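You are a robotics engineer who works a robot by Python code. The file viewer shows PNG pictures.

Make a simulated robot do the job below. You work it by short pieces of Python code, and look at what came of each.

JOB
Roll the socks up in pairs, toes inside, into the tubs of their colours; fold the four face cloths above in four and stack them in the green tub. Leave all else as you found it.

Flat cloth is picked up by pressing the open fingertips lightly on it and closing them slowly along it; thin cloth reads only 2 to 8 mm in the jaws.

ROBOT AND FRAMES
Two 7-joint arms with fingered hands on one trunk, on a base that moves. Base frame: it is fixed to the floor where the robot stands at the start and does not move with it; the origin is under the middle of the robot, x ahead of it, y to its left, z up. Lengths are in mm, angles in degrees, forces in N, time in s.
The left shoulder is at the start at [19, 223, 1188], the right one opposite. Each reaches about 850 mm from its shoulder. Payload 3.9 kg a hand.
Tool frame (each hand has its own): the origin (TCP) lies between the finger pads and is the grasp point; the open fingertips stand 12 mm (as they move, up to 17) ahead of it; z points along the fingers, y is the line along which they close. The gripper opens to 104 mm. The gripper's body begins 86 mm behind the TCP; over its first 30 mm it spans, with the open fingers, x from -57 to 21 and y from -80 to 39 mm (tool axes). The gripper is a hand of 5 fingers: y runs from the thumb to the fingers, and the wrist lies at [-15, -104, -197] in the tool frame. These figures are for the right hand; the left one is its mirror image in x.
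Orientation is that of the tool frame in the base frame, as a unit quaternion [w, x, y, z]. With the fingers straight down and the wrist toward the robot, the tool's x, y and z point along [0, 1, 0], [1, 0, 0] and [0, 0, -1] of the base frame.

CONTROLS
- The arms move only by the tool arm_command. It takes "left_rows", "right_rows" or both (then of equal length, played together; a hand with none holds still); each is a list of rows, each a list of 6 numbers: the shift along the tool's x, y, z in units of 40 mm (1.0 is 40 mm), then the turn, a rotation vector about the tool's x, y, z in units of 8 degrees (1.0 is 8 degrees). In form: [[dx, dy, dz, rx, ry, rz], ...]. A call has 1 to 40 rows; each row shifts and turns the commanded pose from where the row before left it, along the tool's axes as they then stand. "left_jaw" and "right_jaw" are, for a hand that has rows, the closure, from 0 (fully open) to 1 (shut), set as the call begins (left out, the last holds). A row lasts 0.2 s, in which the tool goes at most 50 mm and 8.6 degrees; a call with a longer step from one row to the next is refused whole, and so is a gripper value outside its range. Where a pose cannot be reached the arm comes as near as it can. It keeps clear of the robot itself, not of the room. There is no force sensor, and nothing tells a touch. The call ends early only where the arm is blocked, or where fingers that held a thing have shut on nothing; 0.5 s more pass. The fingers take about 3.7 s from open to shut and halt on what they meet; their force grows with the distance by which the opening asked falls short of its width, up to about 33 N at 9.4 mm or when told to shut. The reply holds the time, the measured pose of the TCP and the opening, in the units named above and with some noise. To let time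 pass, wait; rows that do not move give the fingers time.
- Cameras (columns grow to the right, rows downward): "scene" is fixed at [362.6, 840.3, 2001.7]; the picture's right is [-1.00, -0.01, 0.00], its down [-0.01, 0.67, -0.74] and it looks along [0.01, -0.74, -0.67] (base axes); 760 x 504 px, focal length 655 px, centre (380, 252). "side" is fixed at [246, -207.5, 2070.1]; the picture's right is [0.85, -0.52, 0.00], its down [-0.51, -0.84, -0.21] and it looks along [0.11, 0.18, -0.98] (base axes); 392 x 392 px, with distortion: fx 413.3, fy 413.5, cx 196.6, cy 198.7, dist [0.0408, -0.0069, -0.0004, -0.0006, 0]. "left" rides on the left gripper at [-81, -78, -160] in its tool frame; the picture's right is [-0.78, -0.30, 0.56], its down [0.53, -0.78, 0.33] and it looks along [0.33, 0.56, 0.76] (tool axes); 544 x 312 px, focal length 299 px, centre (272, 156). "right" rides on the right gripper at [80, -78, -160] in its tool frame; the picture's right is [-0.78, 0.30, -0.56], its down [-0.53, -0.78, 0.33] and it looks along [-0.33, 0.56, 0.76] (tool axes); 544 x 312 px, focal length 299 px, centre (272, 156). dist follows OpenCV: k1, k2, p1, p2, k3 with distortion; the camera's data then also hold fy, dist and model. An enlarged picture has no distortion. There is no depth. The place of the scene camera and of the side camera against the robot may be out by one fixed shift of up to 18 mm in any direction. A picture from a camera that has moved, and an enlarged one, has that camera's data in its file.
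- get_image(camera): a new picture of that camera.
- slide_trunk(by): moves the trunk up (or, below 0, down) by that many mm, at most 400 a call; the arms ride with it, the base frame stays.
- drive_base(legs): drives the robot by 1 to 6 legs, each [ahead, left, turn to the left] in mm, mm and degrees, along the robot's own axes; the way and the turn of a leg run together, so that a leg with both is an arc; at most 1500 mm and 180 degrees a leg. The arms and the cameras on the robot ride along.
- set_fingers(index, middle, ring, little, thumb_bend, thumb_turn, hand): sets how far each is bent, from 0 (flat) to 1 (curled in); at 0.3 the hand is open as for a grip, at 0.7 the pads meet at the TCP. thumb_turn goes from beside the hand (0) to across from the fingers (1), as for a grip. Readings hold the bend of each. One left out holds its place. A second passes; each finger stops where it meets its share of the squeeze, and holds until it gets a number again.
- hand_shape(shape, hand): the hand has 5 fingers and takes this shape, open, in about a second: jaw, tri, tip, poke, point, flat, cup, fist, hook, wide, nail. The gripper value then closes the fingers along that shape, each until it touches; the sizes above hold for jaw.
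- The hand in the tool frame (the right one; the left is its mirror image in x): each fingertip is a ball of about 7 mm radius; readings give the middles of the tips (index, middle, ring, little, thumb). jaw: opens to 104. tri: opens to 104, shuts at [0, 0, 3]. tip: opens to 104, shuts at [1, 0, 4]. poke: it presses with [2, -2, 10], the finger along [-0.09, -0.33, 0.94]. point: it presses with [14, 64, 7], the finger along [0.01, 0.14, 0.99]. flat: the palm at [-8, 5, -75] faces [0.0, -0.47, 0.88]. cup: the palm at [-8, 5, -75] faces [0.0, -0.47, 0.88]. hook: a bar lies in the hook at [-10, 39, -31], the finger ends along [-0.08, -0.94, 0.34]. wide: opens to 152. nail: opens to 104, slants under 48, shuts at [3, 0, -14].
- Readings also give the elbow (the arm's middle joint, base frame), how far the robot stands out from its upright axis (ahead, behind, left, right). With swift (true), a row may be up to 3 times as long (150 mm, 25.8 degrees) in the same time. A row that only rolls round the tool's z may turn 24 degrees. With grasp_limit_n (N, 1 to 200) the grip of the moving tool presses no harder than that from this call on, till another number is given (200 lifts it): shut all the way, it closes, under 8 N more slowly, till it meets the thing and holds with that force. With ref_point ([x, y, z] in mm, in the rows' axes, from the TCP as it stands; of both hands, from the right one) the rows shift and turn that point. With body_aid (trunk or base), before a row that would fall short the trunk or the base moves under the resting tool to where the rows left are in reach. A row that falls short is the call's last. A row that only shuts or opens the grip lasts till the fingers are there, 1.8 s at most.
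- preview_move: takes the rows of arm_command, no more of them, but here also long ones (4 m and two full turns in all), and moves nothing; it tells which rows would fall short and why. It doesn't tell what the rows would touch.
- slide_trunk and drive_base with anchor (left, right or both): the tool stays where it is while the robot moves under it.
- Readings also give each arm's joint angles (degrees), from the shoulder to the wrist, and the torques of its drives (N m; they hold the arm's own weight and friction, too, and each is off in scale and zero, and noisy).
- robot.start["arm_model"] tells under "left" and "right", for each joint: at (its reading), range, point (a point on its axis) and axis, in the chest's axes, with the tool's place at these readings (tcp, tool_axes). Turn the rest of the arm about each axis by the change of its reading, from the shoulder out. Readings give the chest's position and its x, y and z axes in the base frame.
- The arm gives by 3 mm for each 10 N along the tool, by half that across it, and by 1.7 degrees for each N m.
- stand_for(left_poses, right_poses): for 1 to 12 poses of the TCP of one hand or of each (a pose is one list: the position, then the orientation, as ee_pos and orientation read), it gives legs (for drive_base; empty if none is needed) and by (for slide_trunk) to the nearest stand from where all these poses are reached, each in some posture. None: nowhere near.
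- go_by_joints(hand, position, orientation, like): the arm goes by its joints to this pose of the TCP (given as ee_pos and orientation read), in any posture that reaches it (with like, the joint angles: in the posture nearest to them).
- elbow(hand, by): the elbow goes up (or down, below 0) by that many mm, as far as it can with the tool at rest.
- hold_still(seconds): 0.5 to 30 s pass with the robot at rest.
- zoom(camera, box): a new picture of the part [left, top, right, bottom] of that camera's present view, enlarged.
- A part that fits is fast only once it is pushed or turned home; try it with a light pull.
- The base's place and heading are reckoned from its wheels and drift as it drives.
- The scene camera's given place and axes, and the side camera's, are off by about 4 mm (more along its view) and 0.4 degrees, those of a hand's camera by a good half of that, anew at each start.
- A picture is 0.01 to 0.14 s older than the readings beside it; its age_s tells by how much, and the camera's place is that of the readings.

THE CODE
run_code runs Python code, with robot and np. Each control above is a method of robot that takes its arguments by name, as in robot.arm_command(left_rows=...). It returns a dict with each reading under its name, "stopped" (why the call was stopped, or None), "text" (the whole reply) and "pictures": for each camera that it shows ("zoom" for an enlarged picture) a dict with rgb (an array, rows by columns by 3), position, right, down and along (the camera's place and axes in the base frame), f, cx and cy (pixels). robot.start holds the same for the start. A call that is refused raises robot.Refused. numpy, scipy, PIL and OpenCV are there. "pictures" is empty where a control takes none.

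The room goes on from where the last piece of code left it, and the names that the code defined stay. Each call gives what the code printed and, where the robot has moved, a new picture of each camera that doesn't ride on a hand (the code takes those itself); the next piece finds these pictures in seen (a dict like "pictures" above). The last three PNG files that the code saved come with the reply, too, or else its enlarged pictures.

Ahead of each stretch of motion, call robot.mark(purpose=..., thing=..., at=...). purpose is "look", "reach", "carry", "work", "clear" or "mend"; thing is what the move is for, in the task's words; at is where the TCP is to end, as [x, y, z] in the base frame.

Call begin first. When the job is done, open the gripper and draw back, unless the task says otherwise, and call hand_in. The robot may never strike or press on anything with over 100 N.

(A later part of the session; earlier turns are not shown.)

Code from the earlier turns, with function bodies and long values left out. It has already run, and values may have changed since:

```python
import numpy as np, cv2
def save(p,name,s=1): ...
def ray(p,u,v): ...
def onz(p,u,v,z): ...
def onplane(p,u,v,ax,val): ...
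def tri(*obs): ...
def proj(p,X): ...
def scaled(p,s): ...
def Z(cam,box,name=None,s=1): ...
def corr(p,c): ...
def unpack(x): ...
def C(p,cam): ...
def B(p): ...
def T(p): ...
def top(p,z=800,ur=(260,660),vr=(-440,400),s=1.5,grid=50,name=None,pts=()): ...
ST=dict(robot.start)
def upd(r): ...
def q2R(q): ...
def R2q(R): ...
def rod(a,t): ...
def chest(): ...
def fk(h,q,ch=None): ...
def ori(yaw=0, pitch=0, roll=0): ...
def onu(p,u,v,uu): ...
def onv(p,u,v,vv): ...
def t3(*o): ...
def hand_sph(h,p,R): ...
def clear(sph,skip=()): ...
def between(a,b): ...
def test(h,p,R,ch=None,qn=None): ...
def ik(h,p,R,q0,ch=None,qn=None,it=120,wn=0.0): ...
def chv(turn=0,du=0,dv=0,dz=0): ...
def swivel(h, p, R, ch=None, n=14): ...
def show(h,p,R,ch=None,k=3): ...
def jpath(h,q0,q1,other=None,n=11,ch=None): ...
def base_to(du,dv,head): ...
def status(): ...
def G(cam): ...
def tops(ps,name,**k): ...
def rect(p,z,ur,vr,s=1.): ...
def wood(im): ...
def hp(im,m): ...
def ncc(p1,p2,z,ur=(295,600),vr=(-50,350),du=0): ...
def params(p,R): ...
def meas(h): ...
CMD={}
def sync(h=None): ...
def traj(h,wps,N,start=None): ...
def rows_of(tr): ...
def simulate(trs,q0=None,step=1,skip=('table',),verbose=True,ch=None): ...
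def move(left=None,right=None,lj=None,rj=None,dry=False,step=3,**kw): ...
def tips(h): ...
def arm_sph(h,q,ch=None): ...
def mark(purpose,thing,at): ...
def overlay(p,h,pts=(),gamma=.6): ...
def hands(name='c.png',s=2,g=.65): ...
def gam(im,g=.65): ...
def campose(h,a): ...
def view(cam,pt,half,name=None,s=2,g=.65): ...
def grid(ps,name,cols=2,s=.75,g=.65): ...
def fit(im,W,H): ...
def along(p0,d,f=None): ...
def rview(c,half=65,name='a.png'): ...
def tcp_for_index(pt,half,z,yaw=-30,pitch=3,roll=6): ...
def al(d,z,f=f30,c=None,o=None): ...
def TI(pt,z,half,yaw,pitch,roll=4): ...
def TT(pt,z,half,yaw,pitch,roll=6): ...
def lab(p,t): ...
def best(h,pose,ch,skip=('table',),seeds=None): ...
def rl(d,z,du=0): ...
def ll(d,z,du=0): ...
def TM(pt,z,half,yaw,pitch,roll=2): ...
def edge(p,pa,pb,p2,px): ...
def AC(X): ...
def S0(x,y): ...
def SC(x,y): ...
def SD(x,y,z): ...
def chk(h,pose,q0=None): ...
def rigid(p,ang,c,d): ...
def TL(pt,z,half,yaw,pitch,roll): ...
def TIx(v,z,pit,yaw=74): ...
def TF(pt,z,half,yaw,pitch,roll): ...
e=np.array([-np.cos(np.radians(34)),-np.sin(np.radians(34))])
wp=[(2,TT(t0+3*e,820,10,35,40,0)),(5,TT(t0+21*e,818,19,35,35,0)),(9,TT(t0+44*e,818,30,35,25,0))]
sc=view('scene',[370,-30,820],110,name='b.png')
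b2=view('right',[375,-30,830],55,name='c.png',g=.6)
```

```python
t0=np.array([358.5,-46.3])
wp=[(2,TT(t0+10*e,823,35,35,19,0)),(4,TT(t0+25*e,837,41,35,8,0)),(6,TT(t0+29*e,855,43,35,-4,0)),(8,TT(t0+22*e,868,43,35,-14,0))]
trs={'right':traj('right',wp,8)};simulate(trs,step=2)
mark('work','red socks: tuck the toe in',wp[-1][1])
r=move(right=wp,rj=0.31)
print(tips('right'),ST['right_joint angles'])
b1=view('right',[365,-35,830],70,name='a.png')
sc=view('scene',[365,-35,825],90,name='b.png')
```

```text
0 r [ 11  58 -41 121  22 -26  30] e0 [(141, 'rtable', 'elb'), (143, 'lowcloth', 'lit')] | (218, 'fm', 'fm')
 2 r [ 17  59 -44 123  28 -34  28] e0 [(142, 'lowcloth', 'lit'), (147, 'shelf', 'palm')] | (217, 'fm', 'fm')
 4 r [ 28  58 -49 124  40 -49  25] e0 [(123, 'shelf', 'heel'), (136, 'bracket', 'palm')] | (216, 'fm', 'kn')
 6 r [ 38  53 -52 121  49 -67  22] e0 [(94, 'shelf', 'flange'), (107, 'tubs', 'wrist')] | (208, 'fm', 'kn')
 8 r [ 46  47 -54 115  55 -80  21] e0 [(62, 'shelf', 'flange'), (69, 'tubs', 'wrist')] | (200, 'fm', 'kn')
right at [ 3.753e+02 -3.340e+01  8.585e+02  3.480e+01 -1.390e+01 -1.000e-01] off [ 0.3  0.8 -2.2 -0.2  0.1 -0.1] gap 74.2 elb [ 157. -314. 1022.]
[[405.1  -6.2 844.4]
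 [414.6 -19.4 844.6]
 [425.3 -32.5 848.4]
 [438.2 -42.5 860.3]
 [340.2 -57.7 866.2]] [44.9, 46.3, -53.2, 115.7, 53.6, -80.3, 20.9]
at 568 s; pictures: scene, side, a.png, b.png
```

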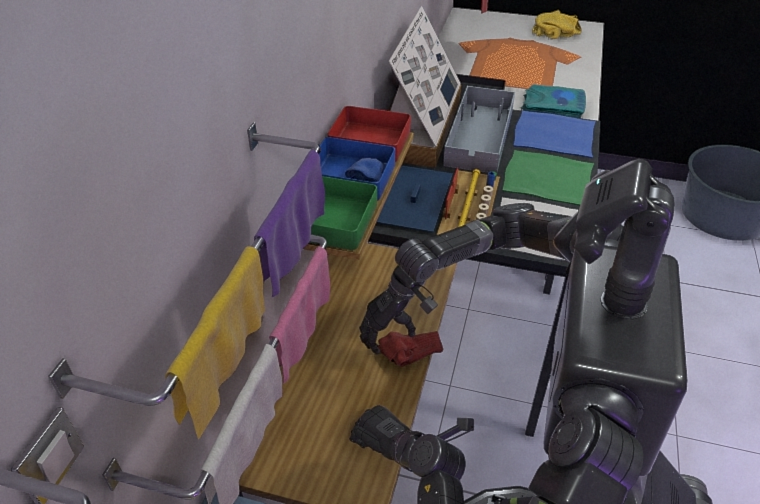

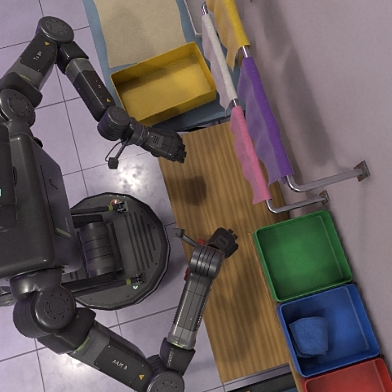

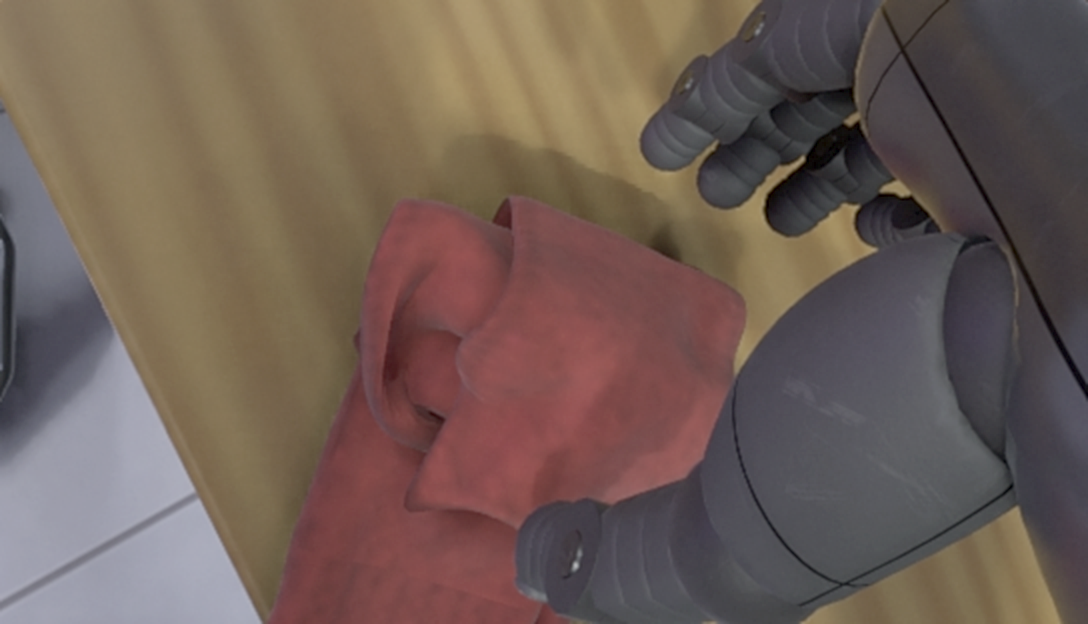

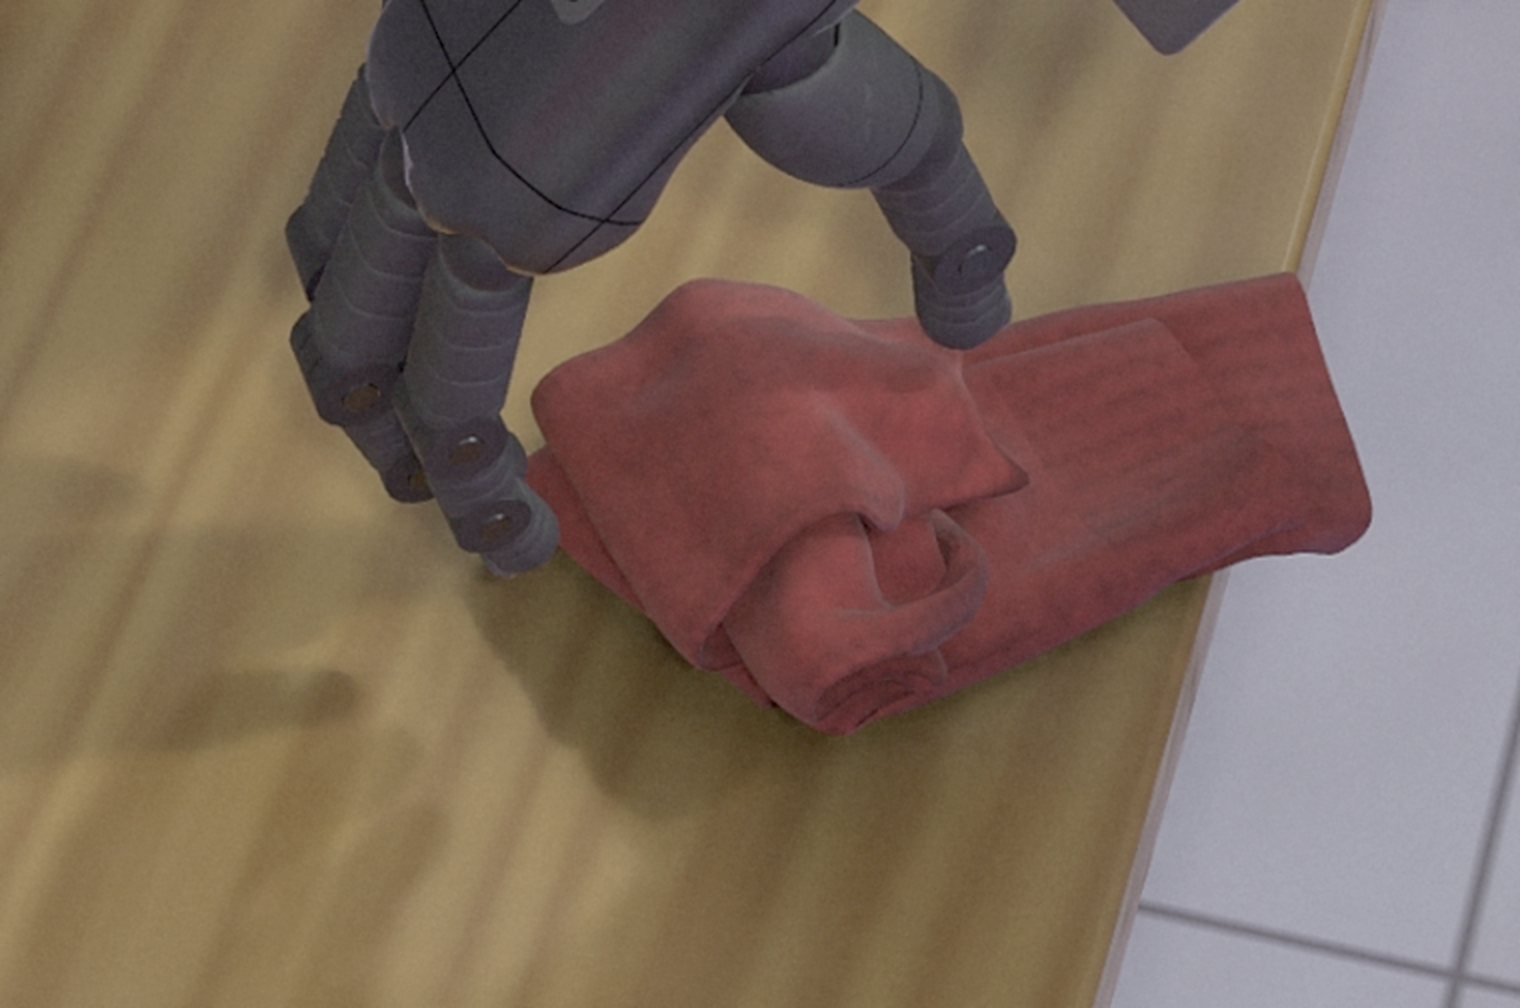

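```python
print('A near tip',t3((sc,1028,483),(b1,406,508)))
print('A bulge near',t3((sc,700,660),(b1,510,200)))
print('A bulge far',t3((sc,533,392),(b1,745,305)))
print('A top bump',t3((sc,885,528),(b1,458,362)))
print('A bump2',t3((sc,825,410),(b1,560,385)))
print('B loop',t3((sc,815,715),(b1,400,203)))
for p in((530,462),(640,612),(770,706),(835,735)): print(T(onz(sc,*p,804)).round())
for z in (825,835,845): print(z,'toe mid',T(onz(sc,965,385,z)).round(), T(onz(b1,515,527,z)).round())
l1=view('left',[375,-20,815],60,name='a.png',g=.6)
sd=view('side',[370,-30,820],90,name='b.png')
```

```text
A near tip (array([322., -54., 823.]), [1.5, 1.5])
A bulge near (array([371.,  -5., 819.]), [3.0, 3.0])
A bulge far (array([415., -54., 824.]), [3.7, 3.7])
A top bump (array([343., -30., 832.]), [1.4, 1.4])
A bump2 (array([356., -42., 848.]), [1.0, 1.0])
B loop (array([347.,   5., 822.]), [2.3, 2.3])
[413. -50. 804.]
[384. -22. 804.]
[357.  -8. 804.]
[344.  -5. 804.]
825 toe mid [337. -72. 825.] [342. -70. 825.]
835 toe mid [335. -64. 835.] [340. -66. 835.]
845 toe mid [333. -55. 845.] [338. -62. 845.]
at 568 s; pictures: a.png, b.png
```

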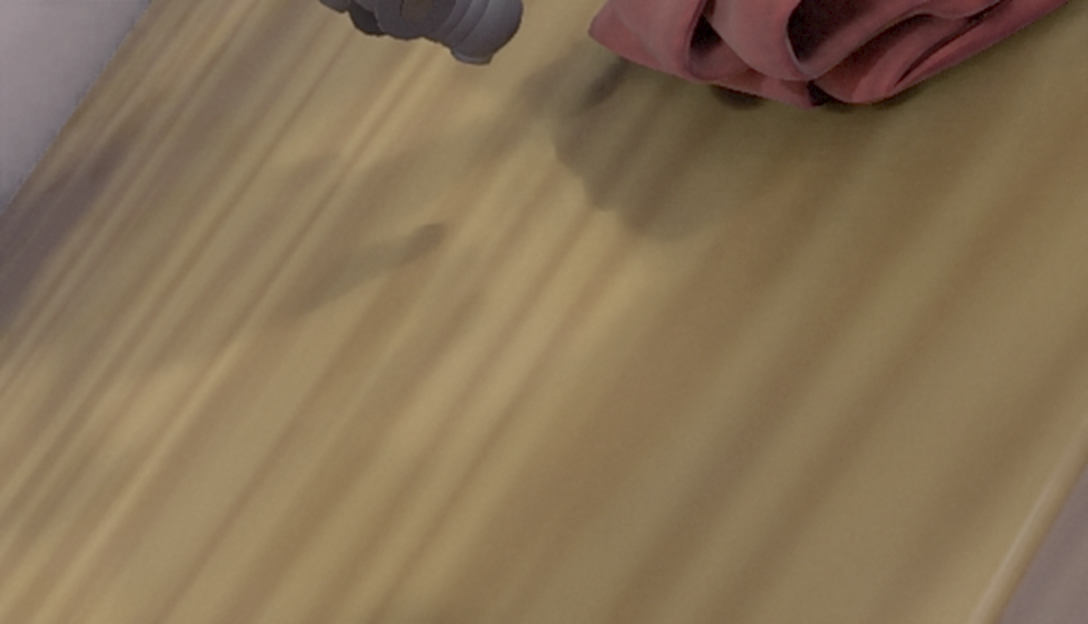

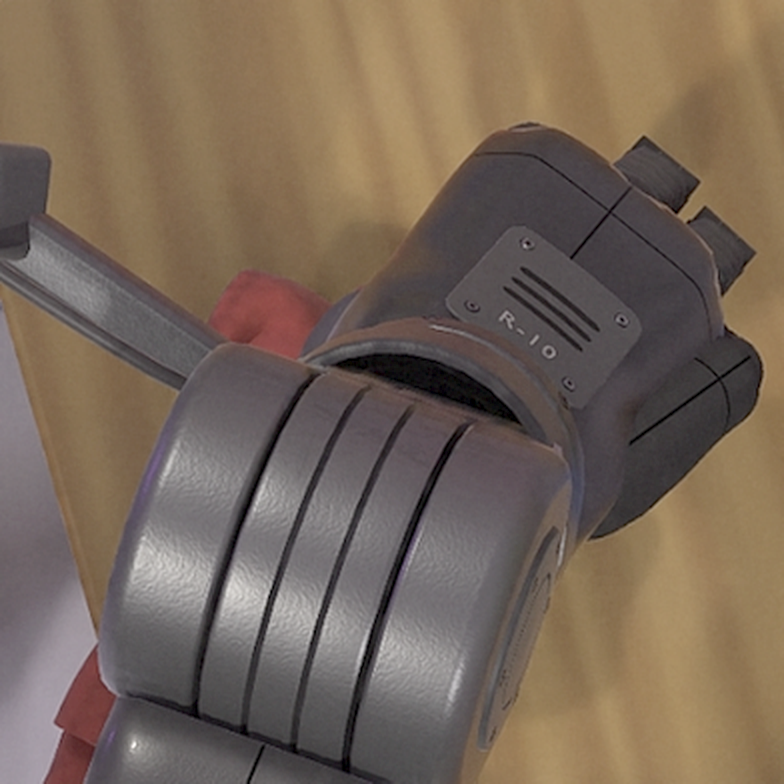

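```python
c=np.array([366.,-48.]);e4=np.array([-np.cos(np.radians(40)),-np.sin(np.radians(40))])
wp=[(2,TT(c+26*e4,858,40,38,-14,0)),(5,TT(c+25*e4,838,35.5,40,-14,0))]
wp2=[(4,TT(c+20*e4,832,29.5,40,-12,0)),(8,TT(c+13*e4,829,22,40,-11,0)),(12,TT(c+6*e4,827,14,40,-11,0))]
q=simulate({'right':traj('right',wp,5)},step=5);simulate({'right':traj('right',wp2,12,start=wp[-1][1])},q0=q,step=12)
mark('reach','red socks: the rolled core',wp2[-1][1])
r=move(right=wp,rj=0.45)
print(tips('right'))
b1=view('right',[365,-45,830],65,name='a.png')
sc=view('scene',[365,-45,825],80,name='b.png')
```

```text
0 r [ 45  47 -53 116  54 -80  21] e0 [(62, 'shelf', 'flange'), (69, 'tubs', 'wrist')] | (200, 'fm', 'kn')
 5 r [ 43  48 -54 113  55 -75  13] e0 [(63, 'shelf', 'wrist'), (74, 'tubs', 'wrist')] | (209, 'fm', 'kn')
 0 r [ 43  48 -54 113  55 -75  13] e0 [(63, 'shelf', 'wrist'), (74, 'tubs', 'wrist')] | (209, 'fm', 'kn')
12 r [ 40  49 -54 114  53 -71  13] e0 [(75, 'shelf', 'wrist'), (87, 'tubs', 'wrist')] | (212, 'fm', 'kn')
right at [373.9 -41.  831.2  39.9 -14.1  -0. ] off [ 0.   0.4 -1.3 -0.1 -0.1 -0. ] gap 56.6 elb [ 148. -317. 1018.]
[[394.8 -15.2 819.3]
 [406.3 -28.5 818.5]
 [419.  -40.3 823.3]
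 [431.3 -48.  833.6]
 [346.1 -63.8 836.4]]
at 569 s; pictures: scene, side, a.png, b.png
```

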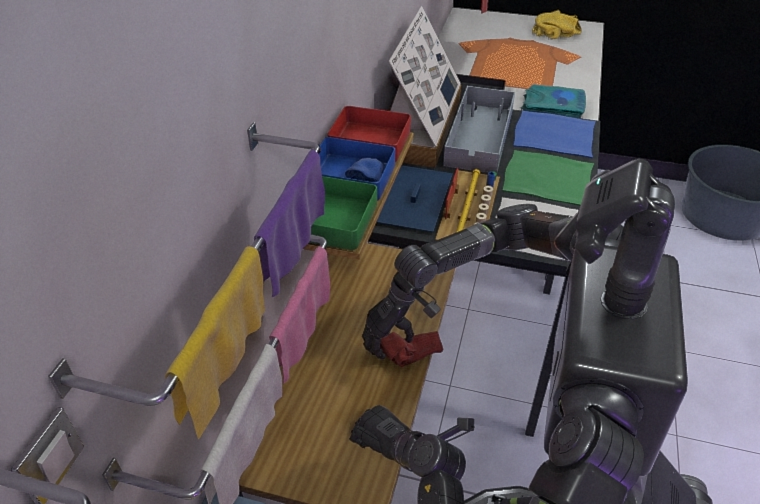

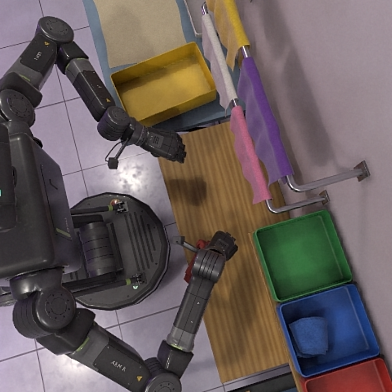

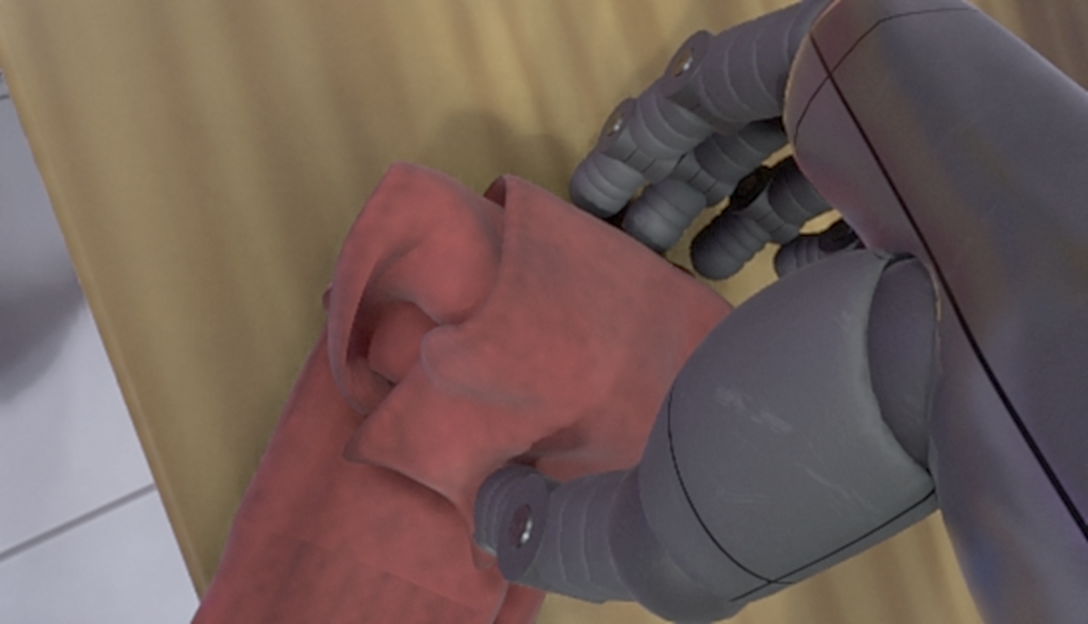

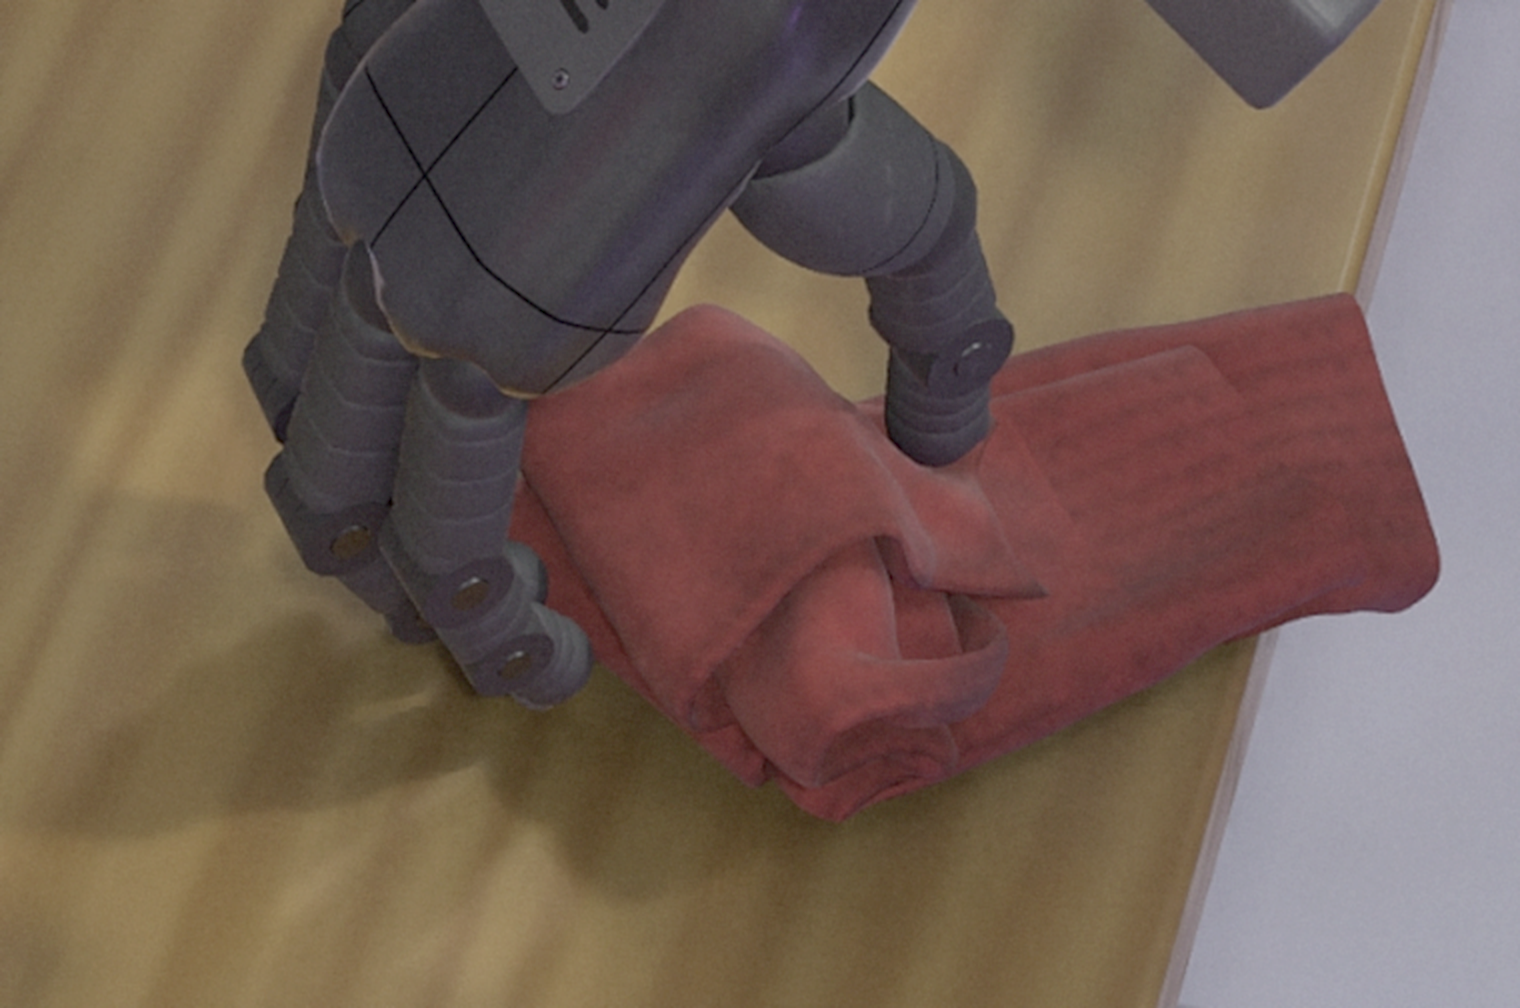

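```python
wp2=[(4,TT(c+23*e4,832,29.5,40,-11,0)),(8,TT(c+18*e4,828,22,40,-8,0)),(12,TT(c+13*e4,826,14,40,-6,0))]
mark('reach','red socks: the rolled core',wp2[-1][1])
r=move(right=wp2,rj=0.87,grasp_limit_n=5)
print(tips('right'))
b1=view('right',[360,-50,830],65,name='a.png')
sc=view('scene',[360,-50,825],80,name='b.png')
```

```text
right at [ 3.674e+02 -4.650e+01  8.265e+02  4.000e+01 -5.800e+00 -1.000e-01] off [ 0.4  0.7 -1.2 -0.   0.2 -0.1] gap 7.2 elb [ 114. -340. 1021.]
[[372.3 -34.1 821.3]
 [381.5 -48.3 821.7]
 [389.6 -65.4 825.1]
 [401.9 -74.3 837. ]
 [356.3 -55.4 824.9]]
at 572 s; pictures: scene, side, a.png, b.png
```

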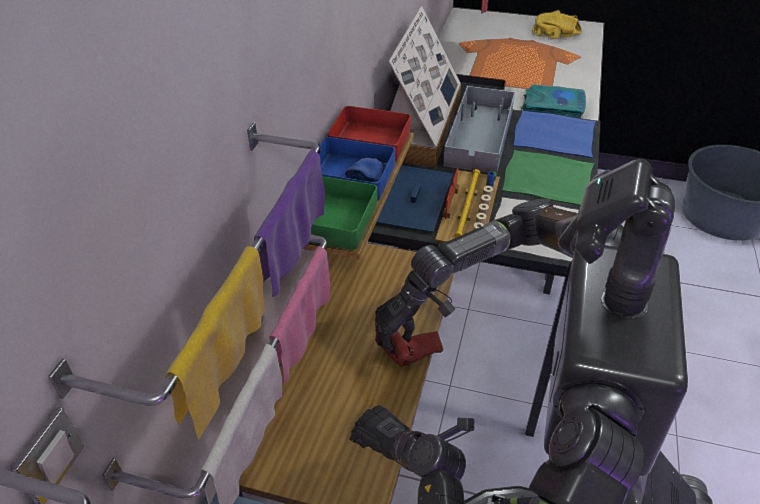

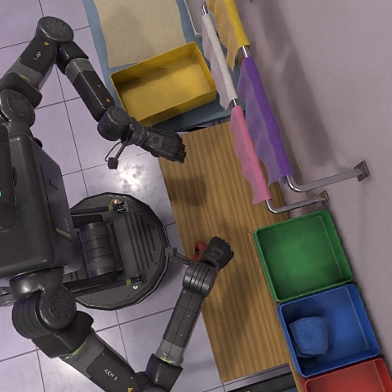

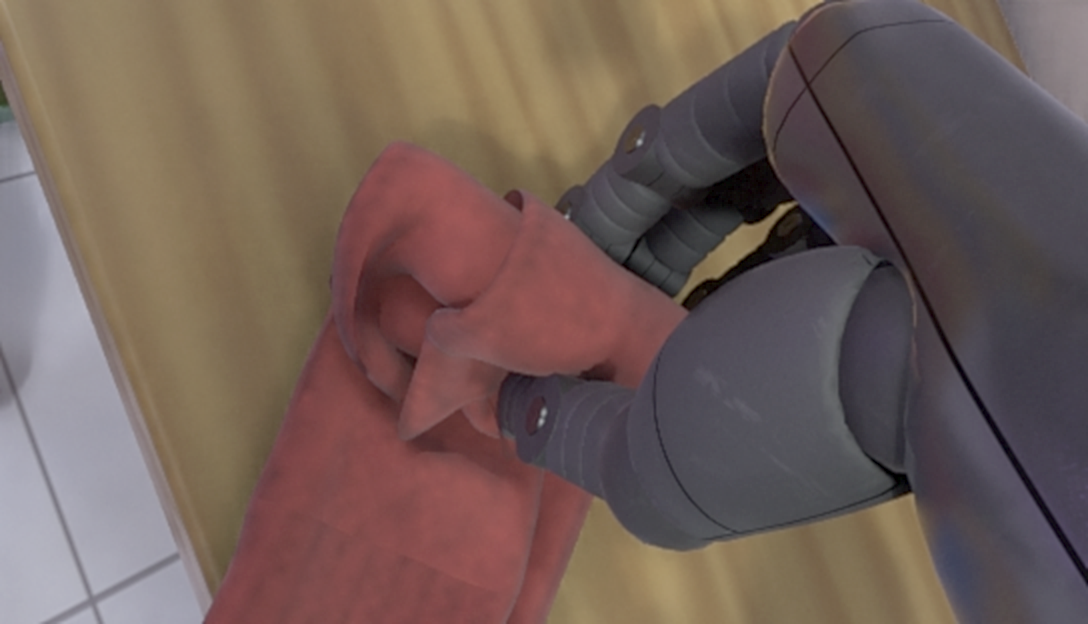

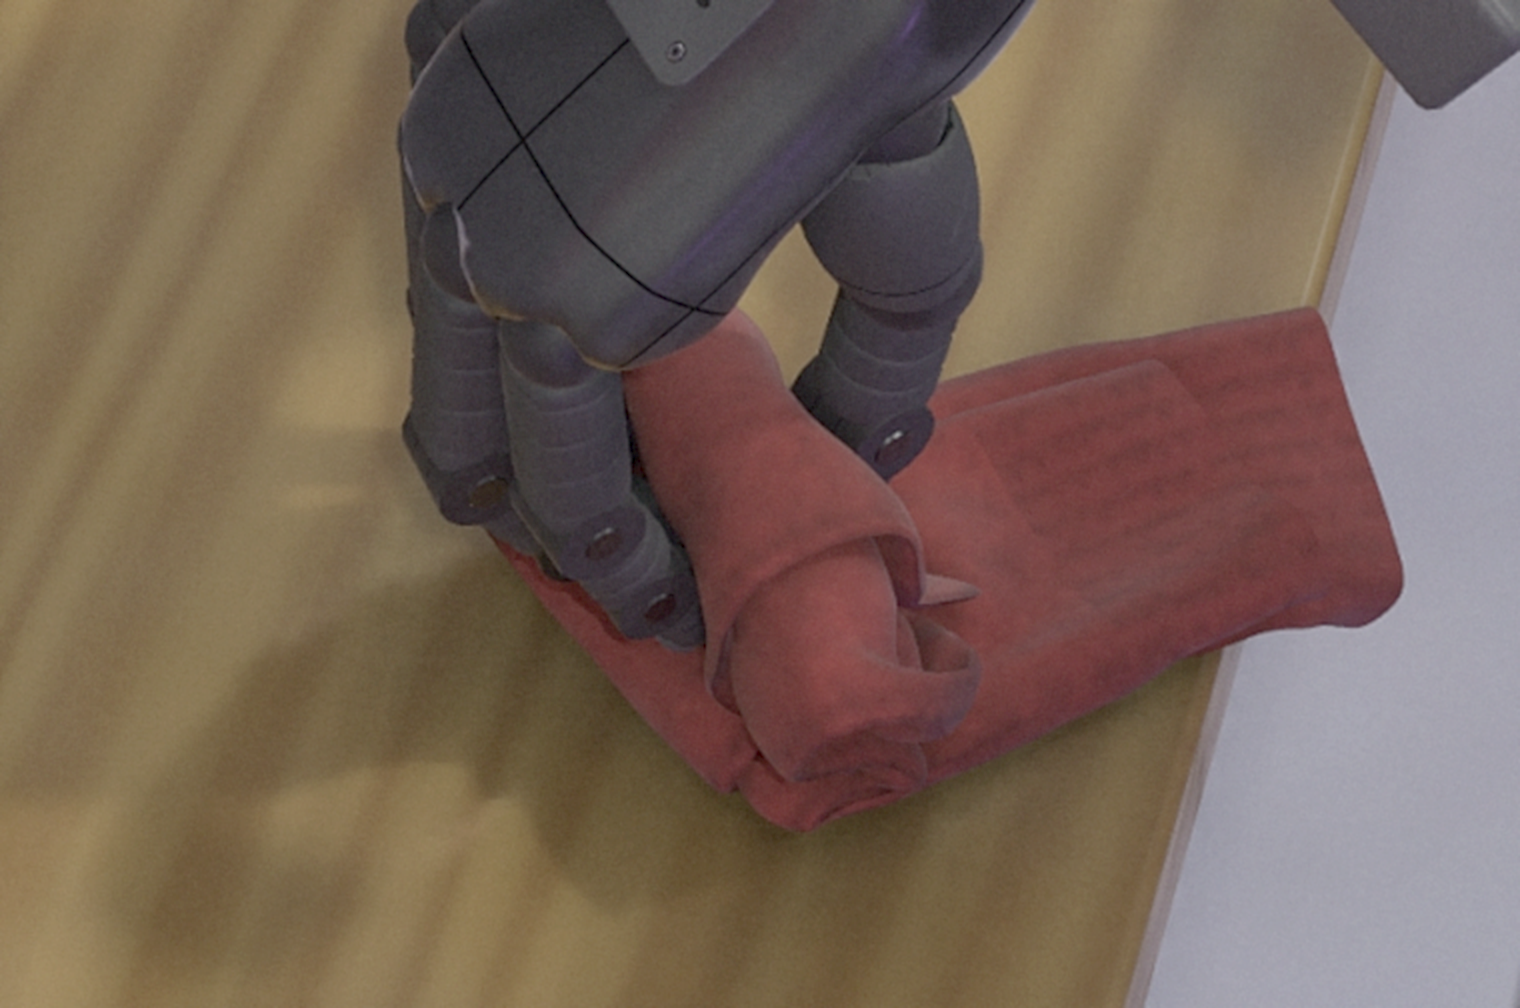

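```python
wp=[(2,[368,-46,822,40,-6,0]),(10,[424,26,822,47,-4,0])]
simulate({'right':traj('right',wp,10)},step=5)
mark('mend','red socks: slide back from the table edge',wp[-1][1])
r=move(right=wp)
print(tips('right'))
a1,b1=rview([415,15,825],half=75,name='a.png')
sc=view('scene',[395,-5,820],100,name='b.png')
```

```text
0 r [ 36  53 -52 117  52 -64  13] e0 [(96, 'shelf', 'wrist'), (107, 'tubs', 'wrist')] | (219, 'fm', 'kn')
 5 r [ 38  48 -53 113  51 -65  11] e0 [(78, 'shelf', 'wrist'), (92, 'tubs', 'wrist')] | (197, 'fm', 'kn')
10 r [ 44  38 -56 104  52 -65   5] e0 [(44, 'shelf', 'wrist'), (60, 'tubs', 'wrist')] | (161, 'fm', 'kn')
right at [ 4.237e+02  2.730e+01  8.213e+02  4.680e+01 -4.000e+00  1.000e-01] off [-0.3  1.3 -0.7 -0.2 -0.   0.1] gap 7.7 elb [ 174. -276.  995.]
[[426.2  39.  816.9]
 [437.9  26.9 816.4]
 [446.4  11.4 820.4]
 [459.2   2.3 833.3]
 [413.   16.1 819.1]]
at 575 s; pictures: scene, side, a.png, b.png
```

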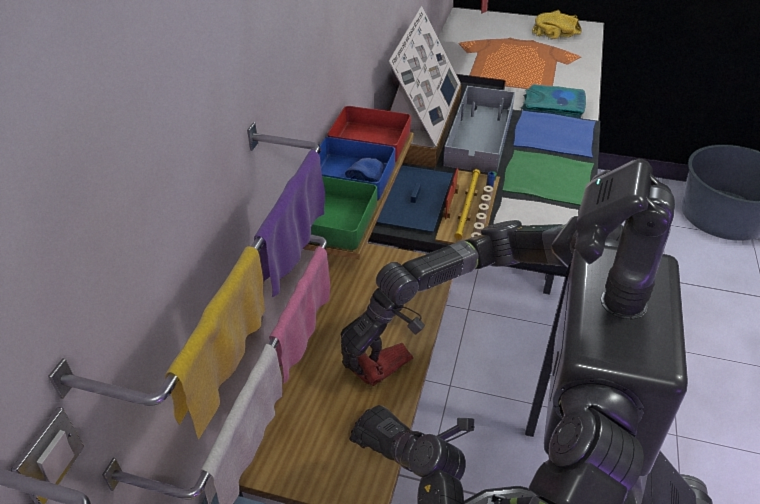

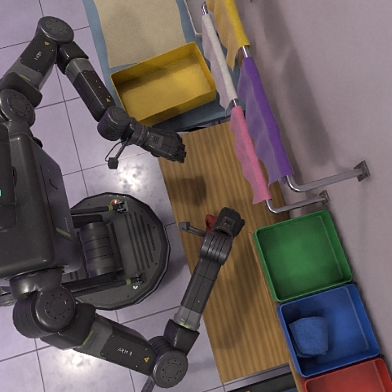

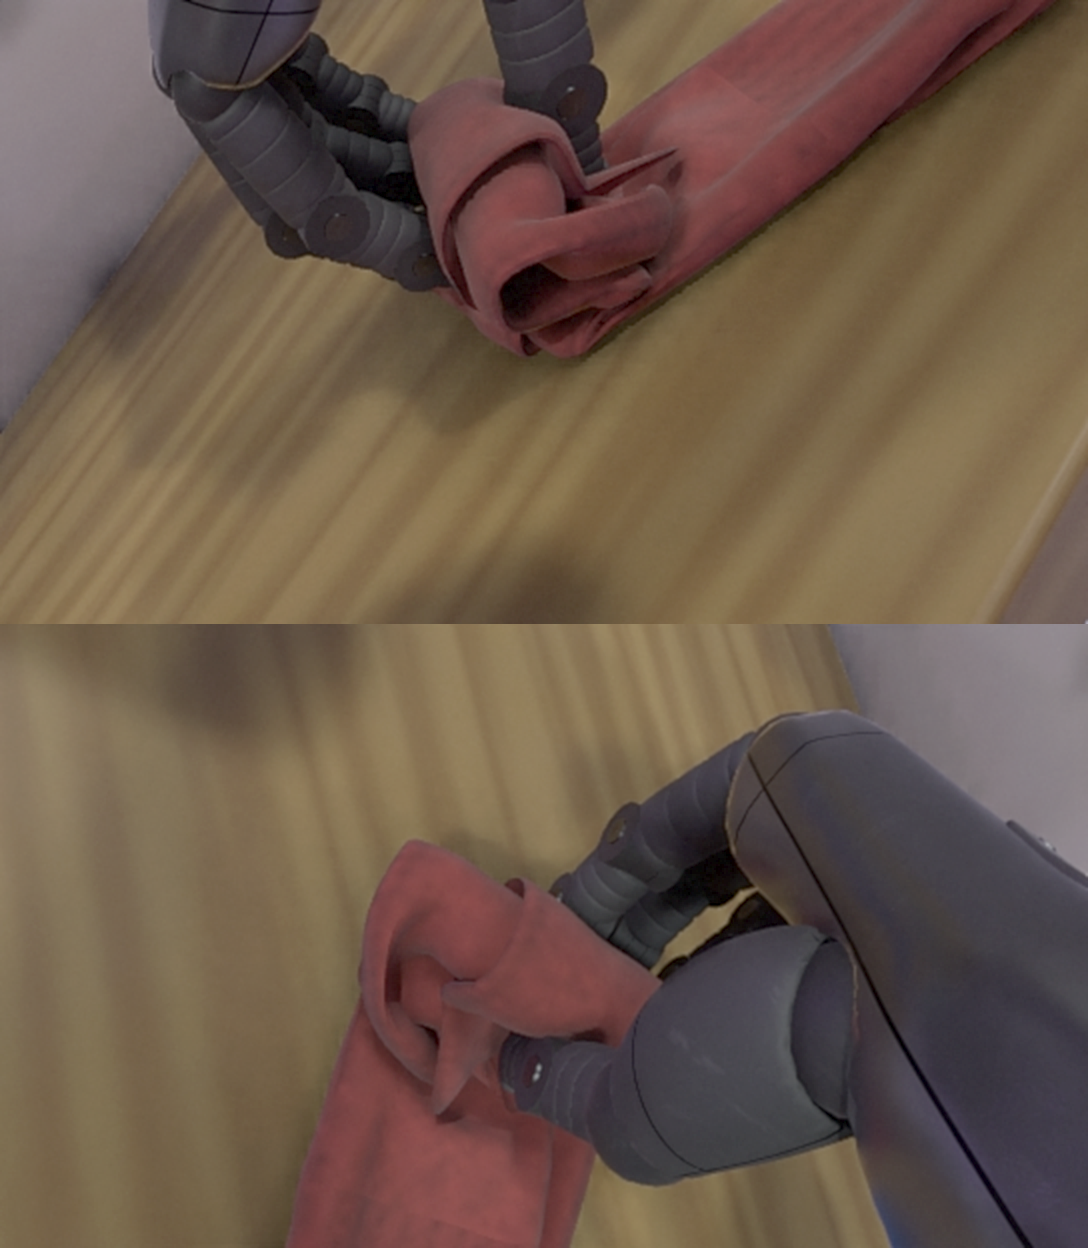

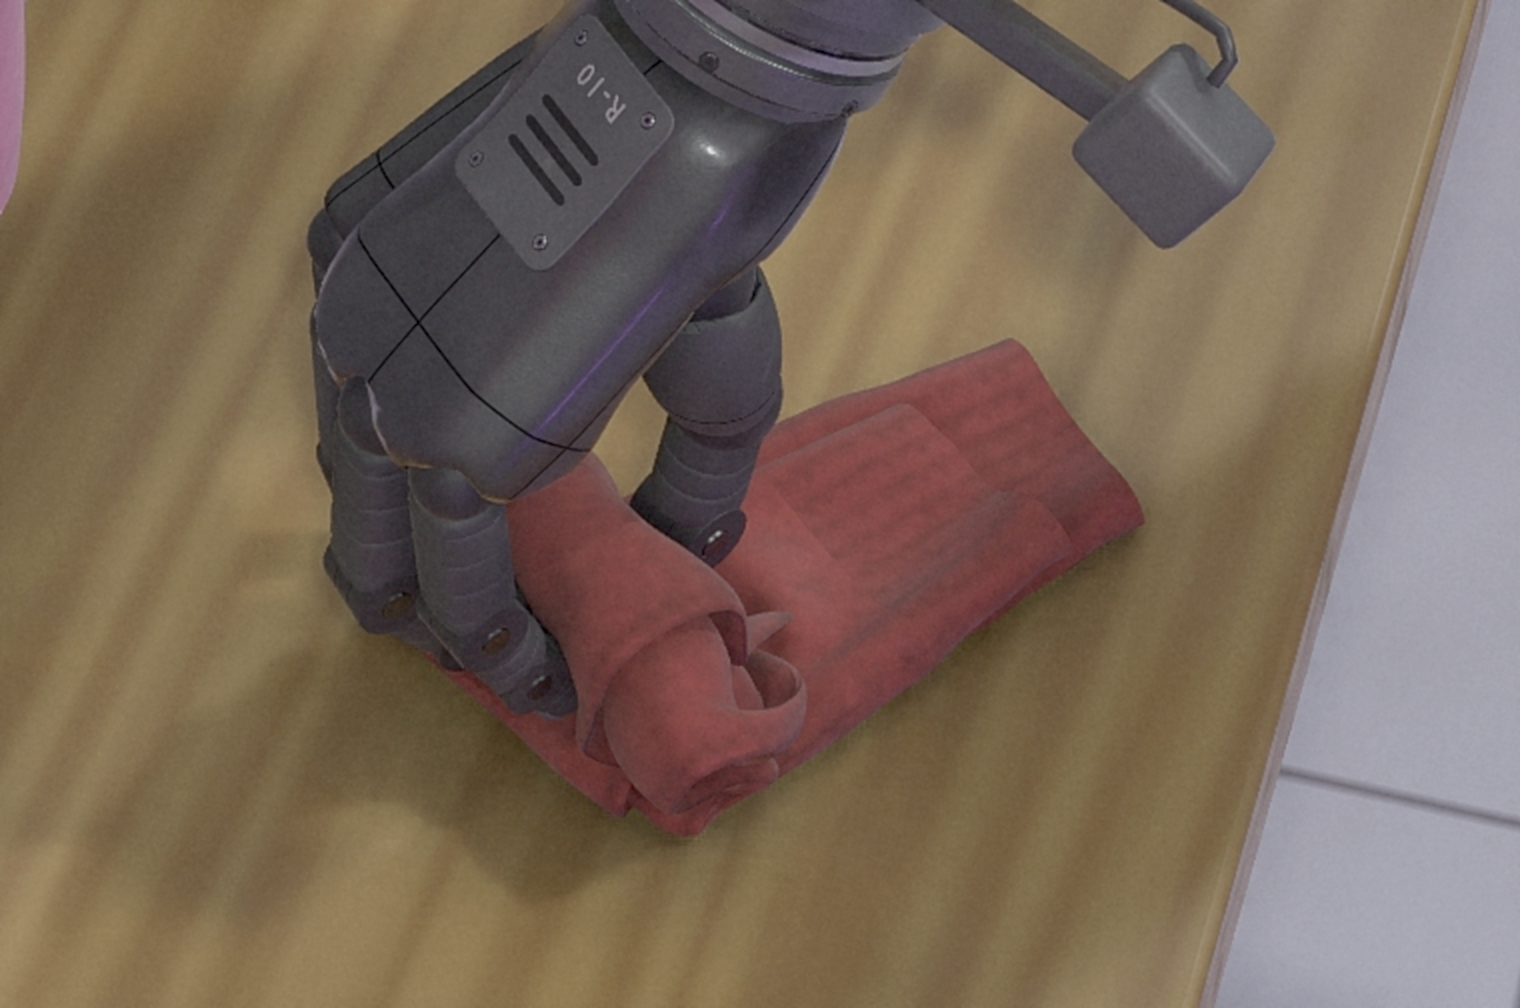

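```python
pm=np.array([432.3,31.8])
wp=[(1,TM(pm,816,12.5,47,-4.5,0)),(4,TM(pm,815.5,21,47,-5,0)),(7,TM(pm,815.5,29.5,47,-5,0))]
for r_,p in wp: print(r_,np.round(p,1))
print(np.round(TM(pm,817,10.9,47,-4,0),1),CMD['right'])
simulate({'right':traj('right',wp,7)},step=7)
```

```text
1 [421.8  24.9 820.5  47.   -4.5   0. ]
4 [416.   18.8 820.8  47.   -5.    0. ]
7 [410.3  12.6 821.6  47.   -5.    0. ]
[422.9  26.1 821.3  47.   -4.    0. ] [424.  26. 822.  47.  -4.   0.]
 0 r [ 44  38 -56 104  52 -65   5] e0 [(44, 'shelf', 'wrist'), (60, 'tubs', 'wrist')] | (161, 'fm', 'kn')
 7 r [ 42  41 -55 107  53 -65   5] e0 [(53, 'shelf', 'wrist'), (68, 'tubs', 'wrist')] | (169, 'fm', 'kn')
at 575 s; pictures: none, as the robot has not moved
```

```python
pm=np.array([433.3,31.7])
wp=[(1,TM(pm,816,12.5,47,-4.5,0)),(4,TM(pm,815.5,21,47,-5,0)),(7,TM(pm,815.5,29.5,47,-5,0))]
mark('work','red socks: roll second turn',wp[-1][1])
r=move(right=wp,rj=0.56,grasp_limit_n=200)
print(tips('right'))
a1,b1=rview([415,15,825],half=65,name='a.png')
sc=view('scene',[405,5,820],85,name='b.png')
```

```text
right at [ 4.112e+02  1.310e+01  8.199e+02  4.690e+01 -4.700e+00 -1.000e-01] off [-0.   0.6 -1.7 -0.1  0.3 -0.1] gap 46.1 elb [ 163. -288.  998.]
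[[426.4  38.7 813.5]
 [439.7  27.  813.6]
 [451.7  16.1 818.2]
 [465.1   8.4 829.3]
 [389.9 -10.2 819.4]]
at 577 s; pictures: scene, side, a.png, b.png
```

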